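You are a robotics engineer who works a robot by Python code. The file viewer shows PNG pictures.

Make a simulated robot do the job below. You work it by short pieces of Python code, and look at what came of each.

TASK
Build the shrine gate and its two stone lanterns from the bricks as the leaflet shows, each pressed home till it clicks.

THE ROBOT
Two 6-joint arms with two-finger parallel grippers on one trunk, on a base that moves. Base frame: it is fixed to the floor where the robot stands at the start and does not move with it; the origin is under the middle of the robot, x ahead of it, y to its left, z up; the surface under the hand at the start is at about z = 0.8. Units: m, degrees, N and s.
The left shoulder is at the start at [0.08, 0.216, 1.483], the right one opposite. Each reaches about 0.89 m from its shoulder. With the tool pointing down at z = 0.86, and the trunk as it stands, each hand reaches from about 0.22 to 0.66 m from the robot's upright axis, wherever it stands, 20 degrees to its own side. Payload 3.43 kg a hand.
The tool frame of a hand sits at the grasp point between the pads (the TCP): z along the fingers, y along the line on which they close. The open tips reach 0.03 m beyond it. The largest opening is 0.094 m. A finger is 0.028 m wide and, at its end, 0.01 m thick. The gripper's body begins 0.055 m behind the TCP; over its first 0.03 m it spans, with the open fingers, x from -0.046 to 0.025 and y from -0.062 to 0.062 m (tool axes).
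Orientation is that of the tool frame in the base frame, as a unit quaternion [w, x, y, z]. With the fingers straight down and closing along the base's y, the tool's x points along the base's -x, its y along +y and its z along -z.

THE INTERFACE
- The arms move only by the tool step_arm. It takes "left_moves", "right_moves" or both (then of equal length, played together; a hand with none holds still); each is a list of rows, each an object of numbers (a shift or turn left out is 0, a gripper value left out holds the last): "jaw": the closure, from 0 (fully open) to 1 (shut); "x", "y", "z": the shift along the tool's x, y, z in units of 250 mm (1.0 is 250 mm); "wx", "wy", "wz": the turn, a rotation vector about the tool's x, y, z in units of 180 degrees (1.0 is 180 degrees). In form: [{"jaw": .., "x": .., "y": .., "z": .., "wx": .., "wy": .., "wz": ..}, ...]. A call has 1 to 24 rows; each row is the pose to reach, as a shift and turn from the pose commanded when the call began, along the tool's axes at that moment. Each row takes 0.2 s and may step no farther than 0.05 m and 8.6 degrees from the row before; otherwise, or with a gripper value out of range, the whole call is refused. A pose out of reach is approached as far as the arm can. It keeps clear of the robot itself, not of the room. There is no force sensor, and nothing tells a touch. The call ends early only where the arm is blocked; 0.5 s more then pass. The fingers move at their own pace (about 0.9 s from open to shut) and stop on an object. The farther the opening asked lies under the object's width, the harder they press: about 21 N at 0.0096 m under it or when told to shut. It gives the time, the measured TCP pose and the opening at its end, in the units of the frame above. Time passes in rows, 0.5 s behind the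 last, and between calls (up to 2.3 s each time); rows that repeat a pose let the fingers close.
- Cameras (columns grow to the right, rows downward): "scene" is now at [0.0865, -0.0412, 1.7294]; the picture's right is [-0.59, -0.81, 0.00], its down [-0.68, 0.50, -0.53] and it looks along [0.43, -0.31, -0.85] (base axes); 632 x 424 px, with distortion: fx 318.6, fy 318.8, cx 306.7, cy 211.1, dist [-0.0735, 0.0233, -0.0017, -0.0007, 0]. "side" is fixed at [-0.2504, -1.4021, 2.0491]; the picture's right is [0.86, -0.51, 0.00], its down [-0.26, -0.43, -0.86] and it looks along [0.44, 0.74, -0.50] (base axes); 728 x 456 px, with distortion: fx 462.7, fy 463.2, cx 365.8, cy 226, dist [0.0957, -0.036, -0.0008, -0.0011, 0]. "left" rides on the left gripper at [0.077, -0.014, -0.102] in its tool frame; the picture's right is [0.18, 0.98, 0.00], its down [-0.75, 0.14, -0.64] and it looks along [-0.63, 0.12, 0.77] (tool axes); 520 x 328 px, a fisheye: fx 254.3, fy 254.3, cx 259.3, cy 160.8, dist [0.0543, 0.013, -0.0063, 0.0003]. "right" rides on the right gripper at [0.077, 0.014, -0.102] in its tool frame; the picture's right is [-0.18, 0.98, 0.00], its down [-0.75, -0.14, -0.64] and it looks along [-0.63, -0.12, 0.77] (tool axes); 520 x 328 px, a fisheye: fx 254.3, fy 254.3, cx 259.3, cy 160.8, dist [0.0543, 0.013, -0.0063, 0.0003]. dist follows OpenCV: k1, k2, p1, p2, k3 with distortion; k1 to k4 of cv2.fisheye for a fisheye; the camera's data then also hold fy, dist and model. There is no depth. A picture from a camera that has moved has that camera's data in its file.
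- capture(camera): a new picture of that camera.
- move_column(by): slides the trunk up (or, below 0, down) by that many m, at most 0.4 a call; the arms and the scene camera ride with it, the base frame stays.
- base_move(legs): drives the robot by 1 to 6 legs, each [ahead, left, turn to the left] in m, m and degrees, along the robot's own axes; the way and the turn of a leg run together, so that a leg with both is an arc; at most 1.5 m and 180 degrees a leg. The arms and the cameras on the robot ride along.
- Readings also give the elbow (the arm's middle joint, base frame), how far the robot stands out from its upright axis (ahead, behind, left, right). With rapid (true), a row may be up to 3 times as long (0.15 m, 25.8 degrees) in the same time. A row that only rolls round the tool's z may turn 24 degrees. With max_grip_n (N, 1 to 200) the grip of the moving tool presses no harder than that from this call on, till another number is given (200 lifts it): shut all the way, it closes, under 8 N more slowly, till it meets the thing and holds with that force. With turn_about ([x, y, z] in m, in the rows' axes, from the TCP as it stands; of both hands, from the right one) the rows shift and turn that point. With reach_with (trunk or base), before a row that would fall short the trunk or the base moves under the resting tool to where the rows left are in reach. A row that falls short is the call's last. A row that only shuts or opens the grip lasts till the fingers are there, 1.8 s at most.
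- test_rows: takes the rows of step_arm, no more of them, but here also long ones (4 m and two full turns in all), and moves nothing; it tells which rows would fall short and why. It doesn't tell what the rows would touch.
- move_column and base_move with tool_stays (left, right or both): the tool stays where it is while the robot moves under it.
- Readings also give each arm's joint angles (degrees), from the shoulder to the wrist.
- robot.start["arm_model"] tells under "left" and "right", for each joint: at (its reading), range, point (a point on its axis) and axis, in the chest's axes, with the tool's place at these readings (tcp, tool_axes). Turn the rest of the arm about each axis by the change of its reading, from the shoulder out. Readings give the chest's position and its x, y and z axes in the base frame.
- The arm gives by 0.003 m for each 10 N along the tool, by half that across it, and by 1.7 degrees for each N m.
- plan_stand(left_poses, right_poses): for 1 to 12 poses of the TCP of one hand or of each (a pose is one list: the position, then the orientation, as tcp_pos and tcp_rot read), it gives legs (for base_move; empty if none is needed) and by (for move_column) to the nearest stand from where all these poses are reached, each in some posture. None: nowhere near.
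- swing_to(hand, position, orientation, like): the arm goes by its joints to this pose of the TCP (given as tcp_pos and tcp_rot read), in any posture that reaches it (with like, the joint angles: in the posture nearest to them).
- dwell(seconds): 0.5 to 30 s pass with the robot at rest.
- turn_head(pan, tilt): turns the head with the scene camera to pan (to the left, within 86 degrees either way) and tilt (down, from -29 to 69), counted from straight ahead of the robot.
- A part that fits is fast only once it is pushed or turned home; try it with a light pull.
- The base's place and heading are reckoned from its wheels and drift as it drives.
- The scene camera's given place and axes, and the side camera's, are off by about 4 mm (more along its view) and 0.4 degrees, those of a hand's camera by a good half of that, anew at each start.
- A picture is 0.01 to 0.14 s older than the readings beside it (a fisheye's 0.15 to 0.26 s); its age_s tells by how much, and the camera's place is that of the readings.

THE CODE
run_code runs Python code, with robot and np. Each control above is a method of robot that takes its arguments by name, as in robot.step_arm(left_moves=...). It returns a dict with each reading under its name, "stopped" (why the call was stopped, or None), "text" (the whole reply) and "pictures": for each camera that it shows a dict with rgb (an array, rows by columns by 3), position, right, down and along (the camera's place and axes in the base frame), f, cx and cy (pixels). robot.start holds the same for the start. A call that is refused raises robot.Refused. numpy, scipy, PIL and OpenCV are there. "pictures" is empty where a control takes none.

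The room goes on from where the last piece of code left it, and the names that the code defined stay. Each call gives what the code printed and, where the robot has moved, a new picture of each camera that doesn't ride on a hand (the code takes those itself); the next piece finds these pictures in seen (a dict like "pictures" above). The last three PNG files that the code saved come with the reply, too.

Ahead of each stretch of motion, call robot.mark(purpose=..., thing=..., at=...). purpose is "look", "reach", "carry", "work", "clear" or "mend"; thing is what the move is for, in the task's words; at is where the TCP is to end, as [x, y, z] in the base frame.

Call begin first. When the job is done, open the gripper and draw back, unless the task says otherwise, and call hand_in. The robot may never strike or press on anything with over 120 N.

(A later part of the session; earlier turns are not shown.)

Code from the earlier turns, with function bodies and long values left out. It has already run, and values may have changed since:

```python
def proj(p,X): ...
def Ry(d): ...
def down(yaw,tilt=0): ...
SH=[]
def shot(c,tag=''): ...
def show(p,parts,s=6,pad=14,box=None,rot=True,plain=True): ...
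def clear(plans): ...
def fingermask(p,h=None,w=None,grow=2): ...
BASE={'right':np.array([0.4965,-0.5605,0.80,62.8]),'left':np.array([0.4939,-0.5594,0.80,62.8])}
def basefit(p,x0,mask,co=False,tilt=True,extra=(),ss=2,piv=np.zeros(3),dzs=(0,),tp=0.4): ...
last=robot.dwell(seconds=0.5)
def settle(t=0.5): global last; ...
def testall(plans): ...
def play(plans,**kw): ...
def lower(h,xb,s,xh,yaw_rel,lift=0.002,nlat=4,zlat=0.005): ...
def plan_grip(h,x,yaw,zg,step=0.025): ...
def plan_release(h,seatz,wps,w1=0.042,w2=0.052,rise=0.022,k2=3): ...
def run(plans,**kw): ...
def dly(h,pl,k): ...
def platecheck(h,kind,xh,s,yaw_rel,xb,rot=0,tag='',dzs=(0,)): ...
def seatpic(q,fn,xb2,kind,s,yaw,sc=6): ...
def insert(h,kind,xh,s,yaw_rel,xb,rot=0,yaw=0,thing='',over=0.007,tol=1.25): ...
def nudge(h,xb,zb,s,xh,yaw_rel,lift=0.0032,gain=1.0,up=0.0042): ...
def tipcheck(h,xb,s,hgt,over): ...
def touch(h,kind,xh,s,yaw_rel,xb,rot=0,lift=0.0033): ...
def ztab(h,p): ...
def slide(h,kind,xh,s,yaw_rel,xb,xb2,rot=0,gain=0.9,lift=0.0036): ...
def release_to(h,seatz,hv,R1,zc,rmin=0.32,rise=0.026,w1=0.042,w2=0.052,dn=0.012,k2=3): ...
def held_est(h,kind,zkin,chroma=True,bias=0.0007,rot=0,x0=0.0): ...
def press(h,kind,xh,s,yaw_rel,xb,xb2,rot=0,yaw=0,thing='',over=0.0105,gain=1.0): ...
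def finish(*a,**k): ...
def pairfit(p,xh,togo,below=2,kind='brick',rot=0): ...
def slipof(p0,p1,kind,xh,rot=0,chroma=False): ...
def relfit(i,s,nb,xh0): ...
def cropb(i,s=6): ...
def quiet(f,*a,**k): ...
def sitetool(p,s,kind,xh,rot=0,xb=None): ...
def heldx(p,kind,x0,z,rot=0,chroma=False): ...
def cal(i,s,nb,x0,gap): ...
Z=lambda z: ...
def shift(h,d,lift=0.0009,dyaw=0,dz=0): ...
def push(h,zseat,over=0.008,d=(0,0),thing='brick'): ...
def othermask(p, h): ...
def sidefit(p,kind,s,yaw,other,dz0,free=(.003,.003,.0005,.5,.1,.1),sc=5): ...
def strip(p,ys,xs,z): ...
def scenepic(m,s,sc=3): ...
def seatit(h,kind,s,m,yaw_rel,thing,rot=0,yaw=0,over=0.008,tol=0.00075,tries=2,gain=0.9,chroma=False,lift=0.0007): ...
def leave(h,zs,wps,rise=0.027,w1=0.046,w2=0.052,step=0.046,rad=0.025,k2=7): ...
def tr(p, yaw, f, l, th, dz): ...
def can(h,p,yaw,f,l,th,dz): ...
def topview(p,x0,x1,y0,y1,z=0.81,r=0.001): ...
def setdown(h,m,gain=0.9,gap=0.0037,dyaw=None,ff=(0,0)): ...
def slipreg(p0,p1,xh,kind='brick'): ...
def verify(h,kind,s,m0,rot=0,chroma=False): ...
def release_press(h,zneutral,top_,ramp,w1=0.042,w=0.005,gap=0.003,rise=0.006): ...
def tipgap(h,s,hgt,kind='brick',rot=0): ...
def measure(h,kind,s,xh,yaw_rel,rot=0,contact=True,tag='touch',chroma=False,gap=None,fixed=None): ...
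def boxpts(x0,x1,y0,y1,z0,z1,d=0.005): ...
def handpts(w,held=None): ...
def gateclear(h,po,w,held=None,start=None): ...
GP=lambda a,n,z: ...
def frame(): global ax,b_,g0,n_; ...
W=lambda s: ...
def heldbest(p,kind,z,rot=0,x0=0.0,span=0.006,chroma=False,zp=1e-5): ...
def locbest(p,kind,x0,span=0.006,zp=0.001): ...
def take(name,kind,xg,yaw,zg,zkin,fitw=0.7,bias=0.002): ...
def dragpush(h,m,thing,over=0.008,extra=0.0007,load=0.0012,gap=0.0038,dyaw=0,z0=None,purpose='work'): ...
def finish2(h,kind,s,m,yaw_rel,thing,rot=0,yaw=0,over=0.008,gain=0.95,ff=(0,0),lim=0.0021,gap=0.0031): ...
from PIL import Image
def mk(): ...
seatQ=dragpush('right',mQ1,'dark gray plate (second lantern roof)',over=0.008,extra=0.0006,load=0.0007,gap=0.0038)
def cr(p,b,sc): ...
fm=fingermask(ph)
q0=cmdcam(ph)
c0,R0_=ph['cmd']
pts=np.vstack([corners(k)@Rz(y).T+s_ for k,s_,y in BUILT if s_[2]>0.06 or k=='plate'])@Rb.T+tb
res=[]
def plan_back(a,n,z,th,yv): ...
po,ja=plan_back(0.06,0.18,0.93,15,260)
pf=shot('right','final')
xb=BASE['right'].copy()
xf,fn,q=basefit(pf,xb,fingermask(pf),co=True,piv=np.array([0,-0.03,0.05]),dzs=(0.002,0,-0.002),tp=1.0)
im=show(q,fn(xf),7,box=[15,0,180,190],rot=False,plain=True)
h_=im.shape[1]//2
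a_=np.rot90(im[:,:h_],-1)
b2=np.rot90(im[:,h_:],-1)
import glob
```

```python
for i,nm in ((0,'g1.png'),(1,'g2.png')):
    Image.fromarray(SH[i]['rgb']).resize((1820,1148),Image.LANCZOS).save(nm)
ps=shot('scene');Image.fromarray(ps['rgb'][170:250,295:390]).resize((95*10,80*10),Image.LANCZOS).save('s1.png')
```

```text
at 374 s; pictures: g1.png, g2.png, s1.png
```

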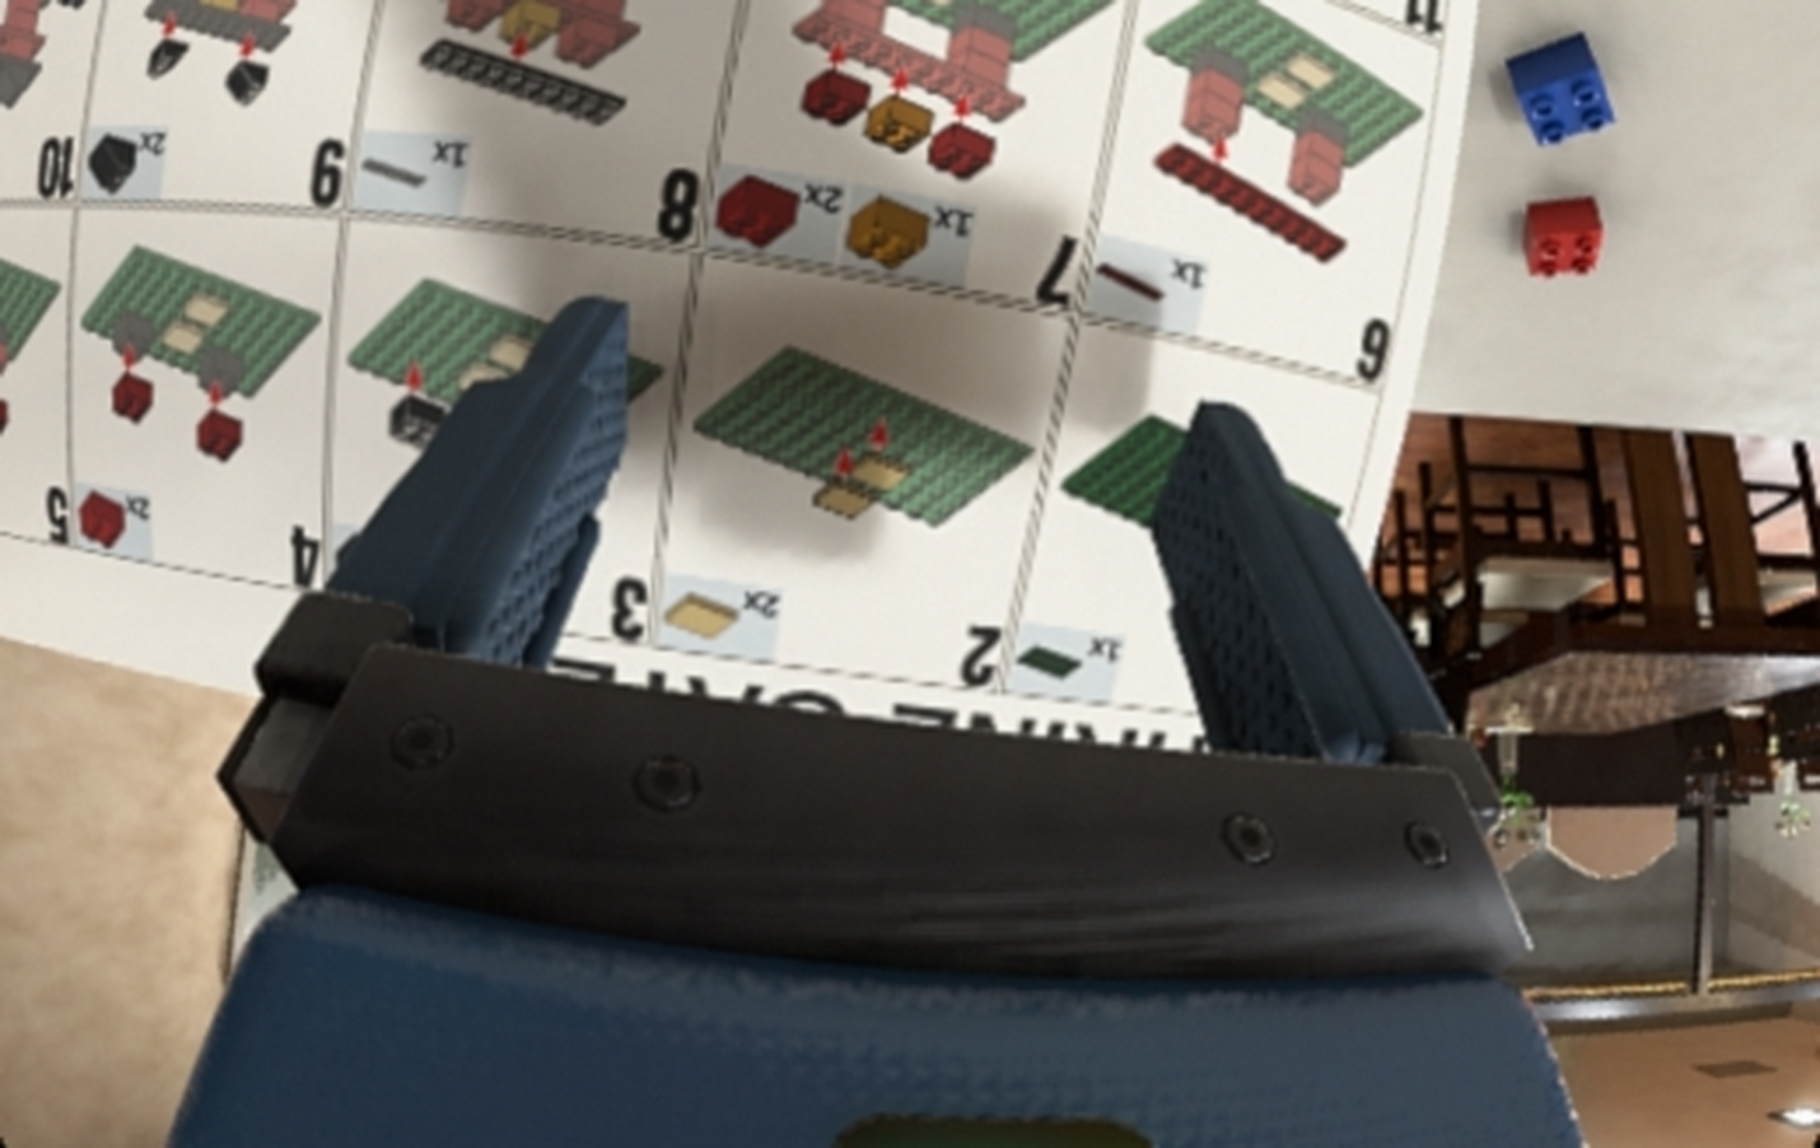

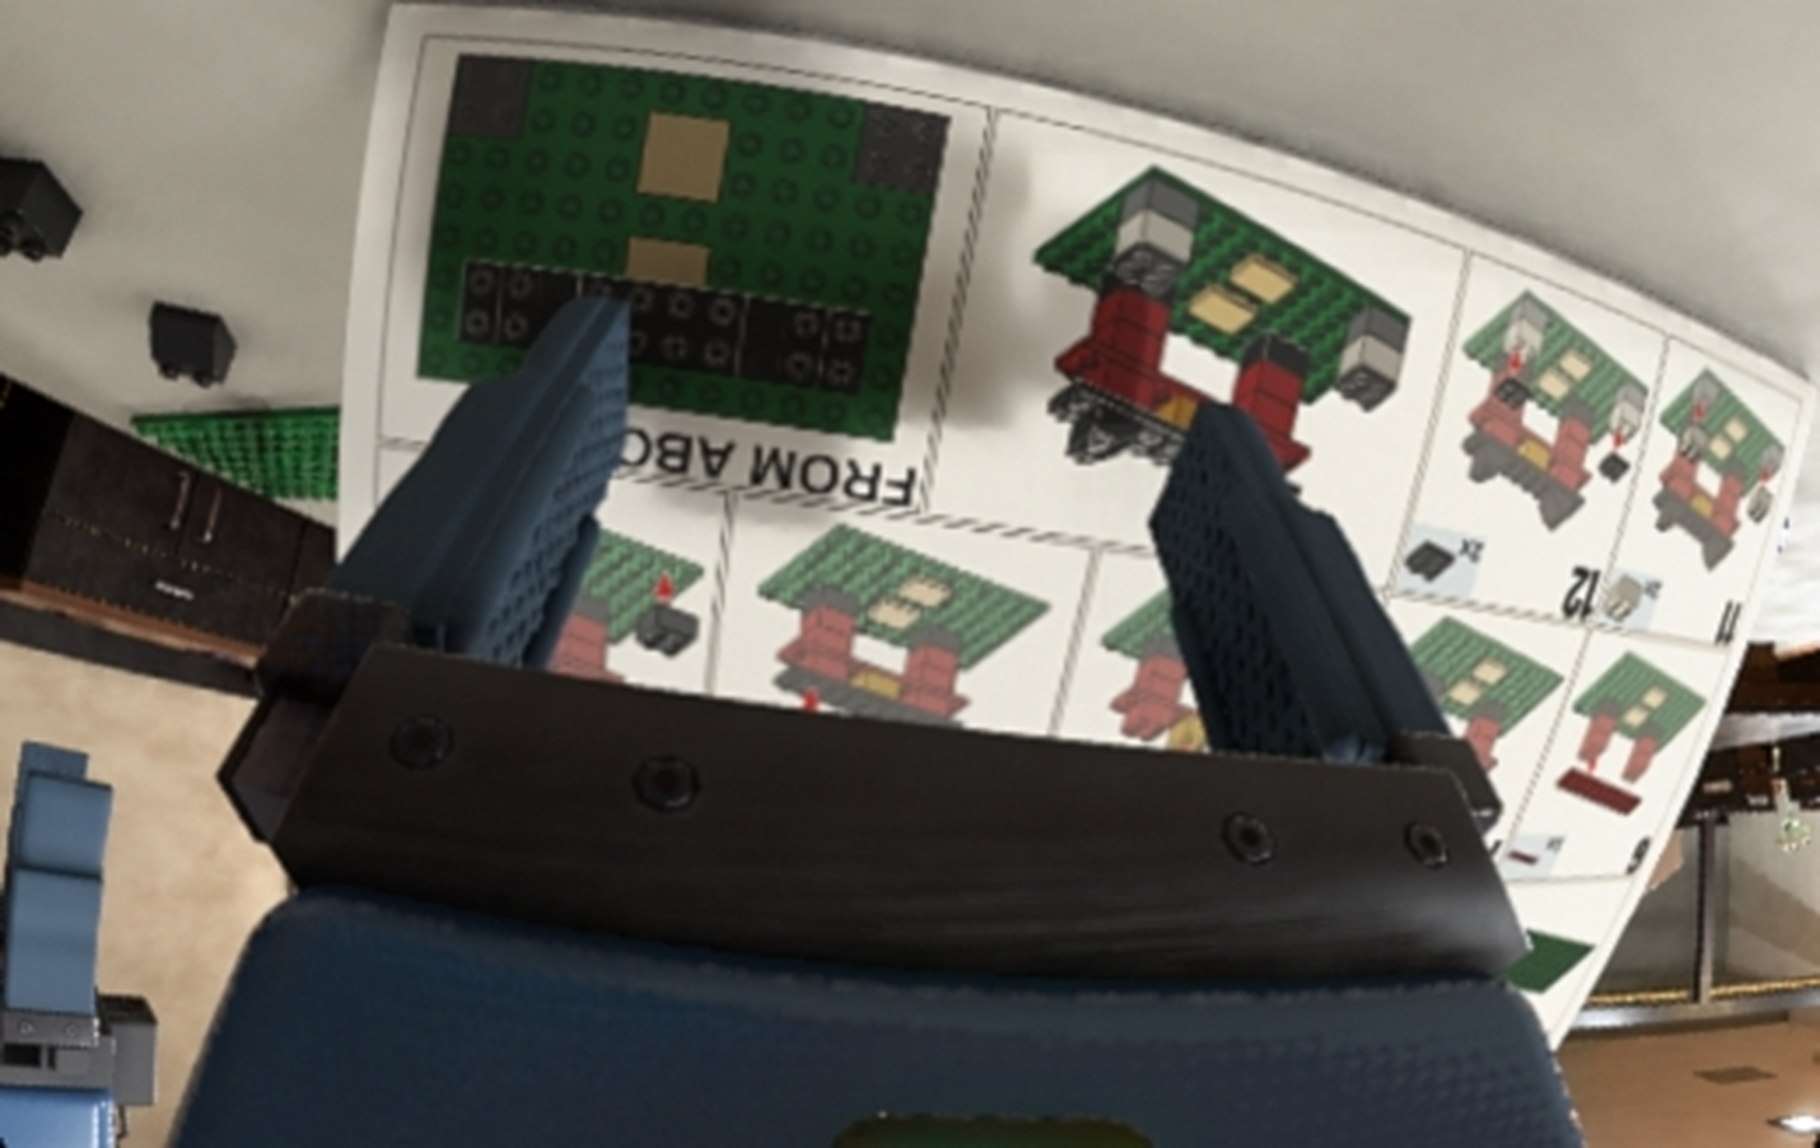

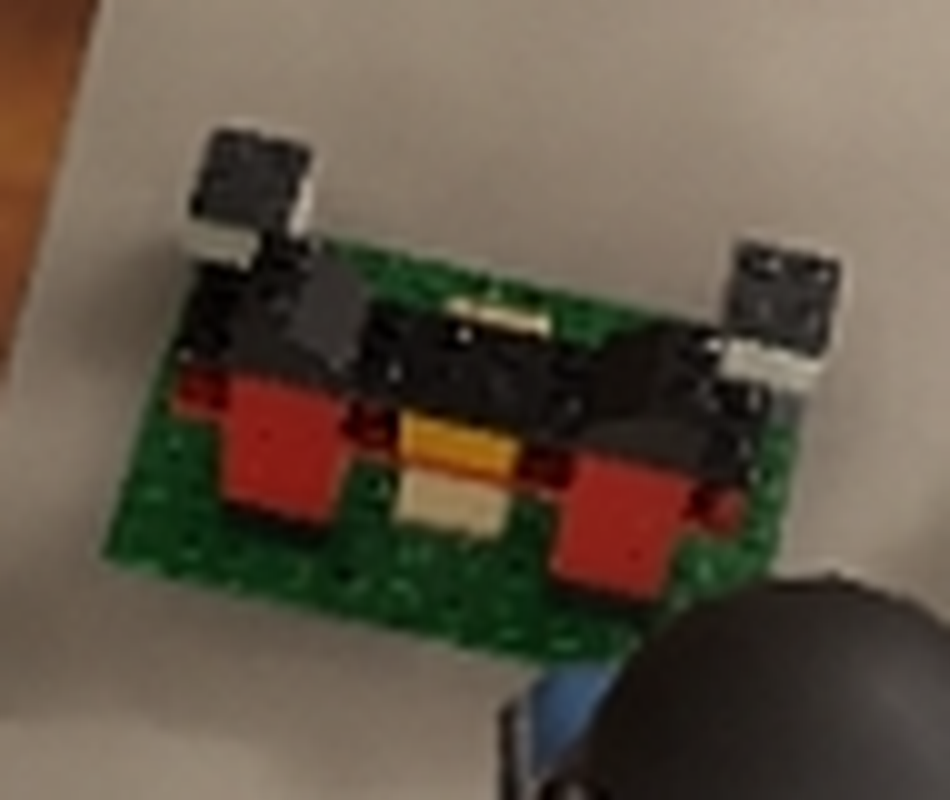

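Request:
hand_in()

```text
Handed in.
```

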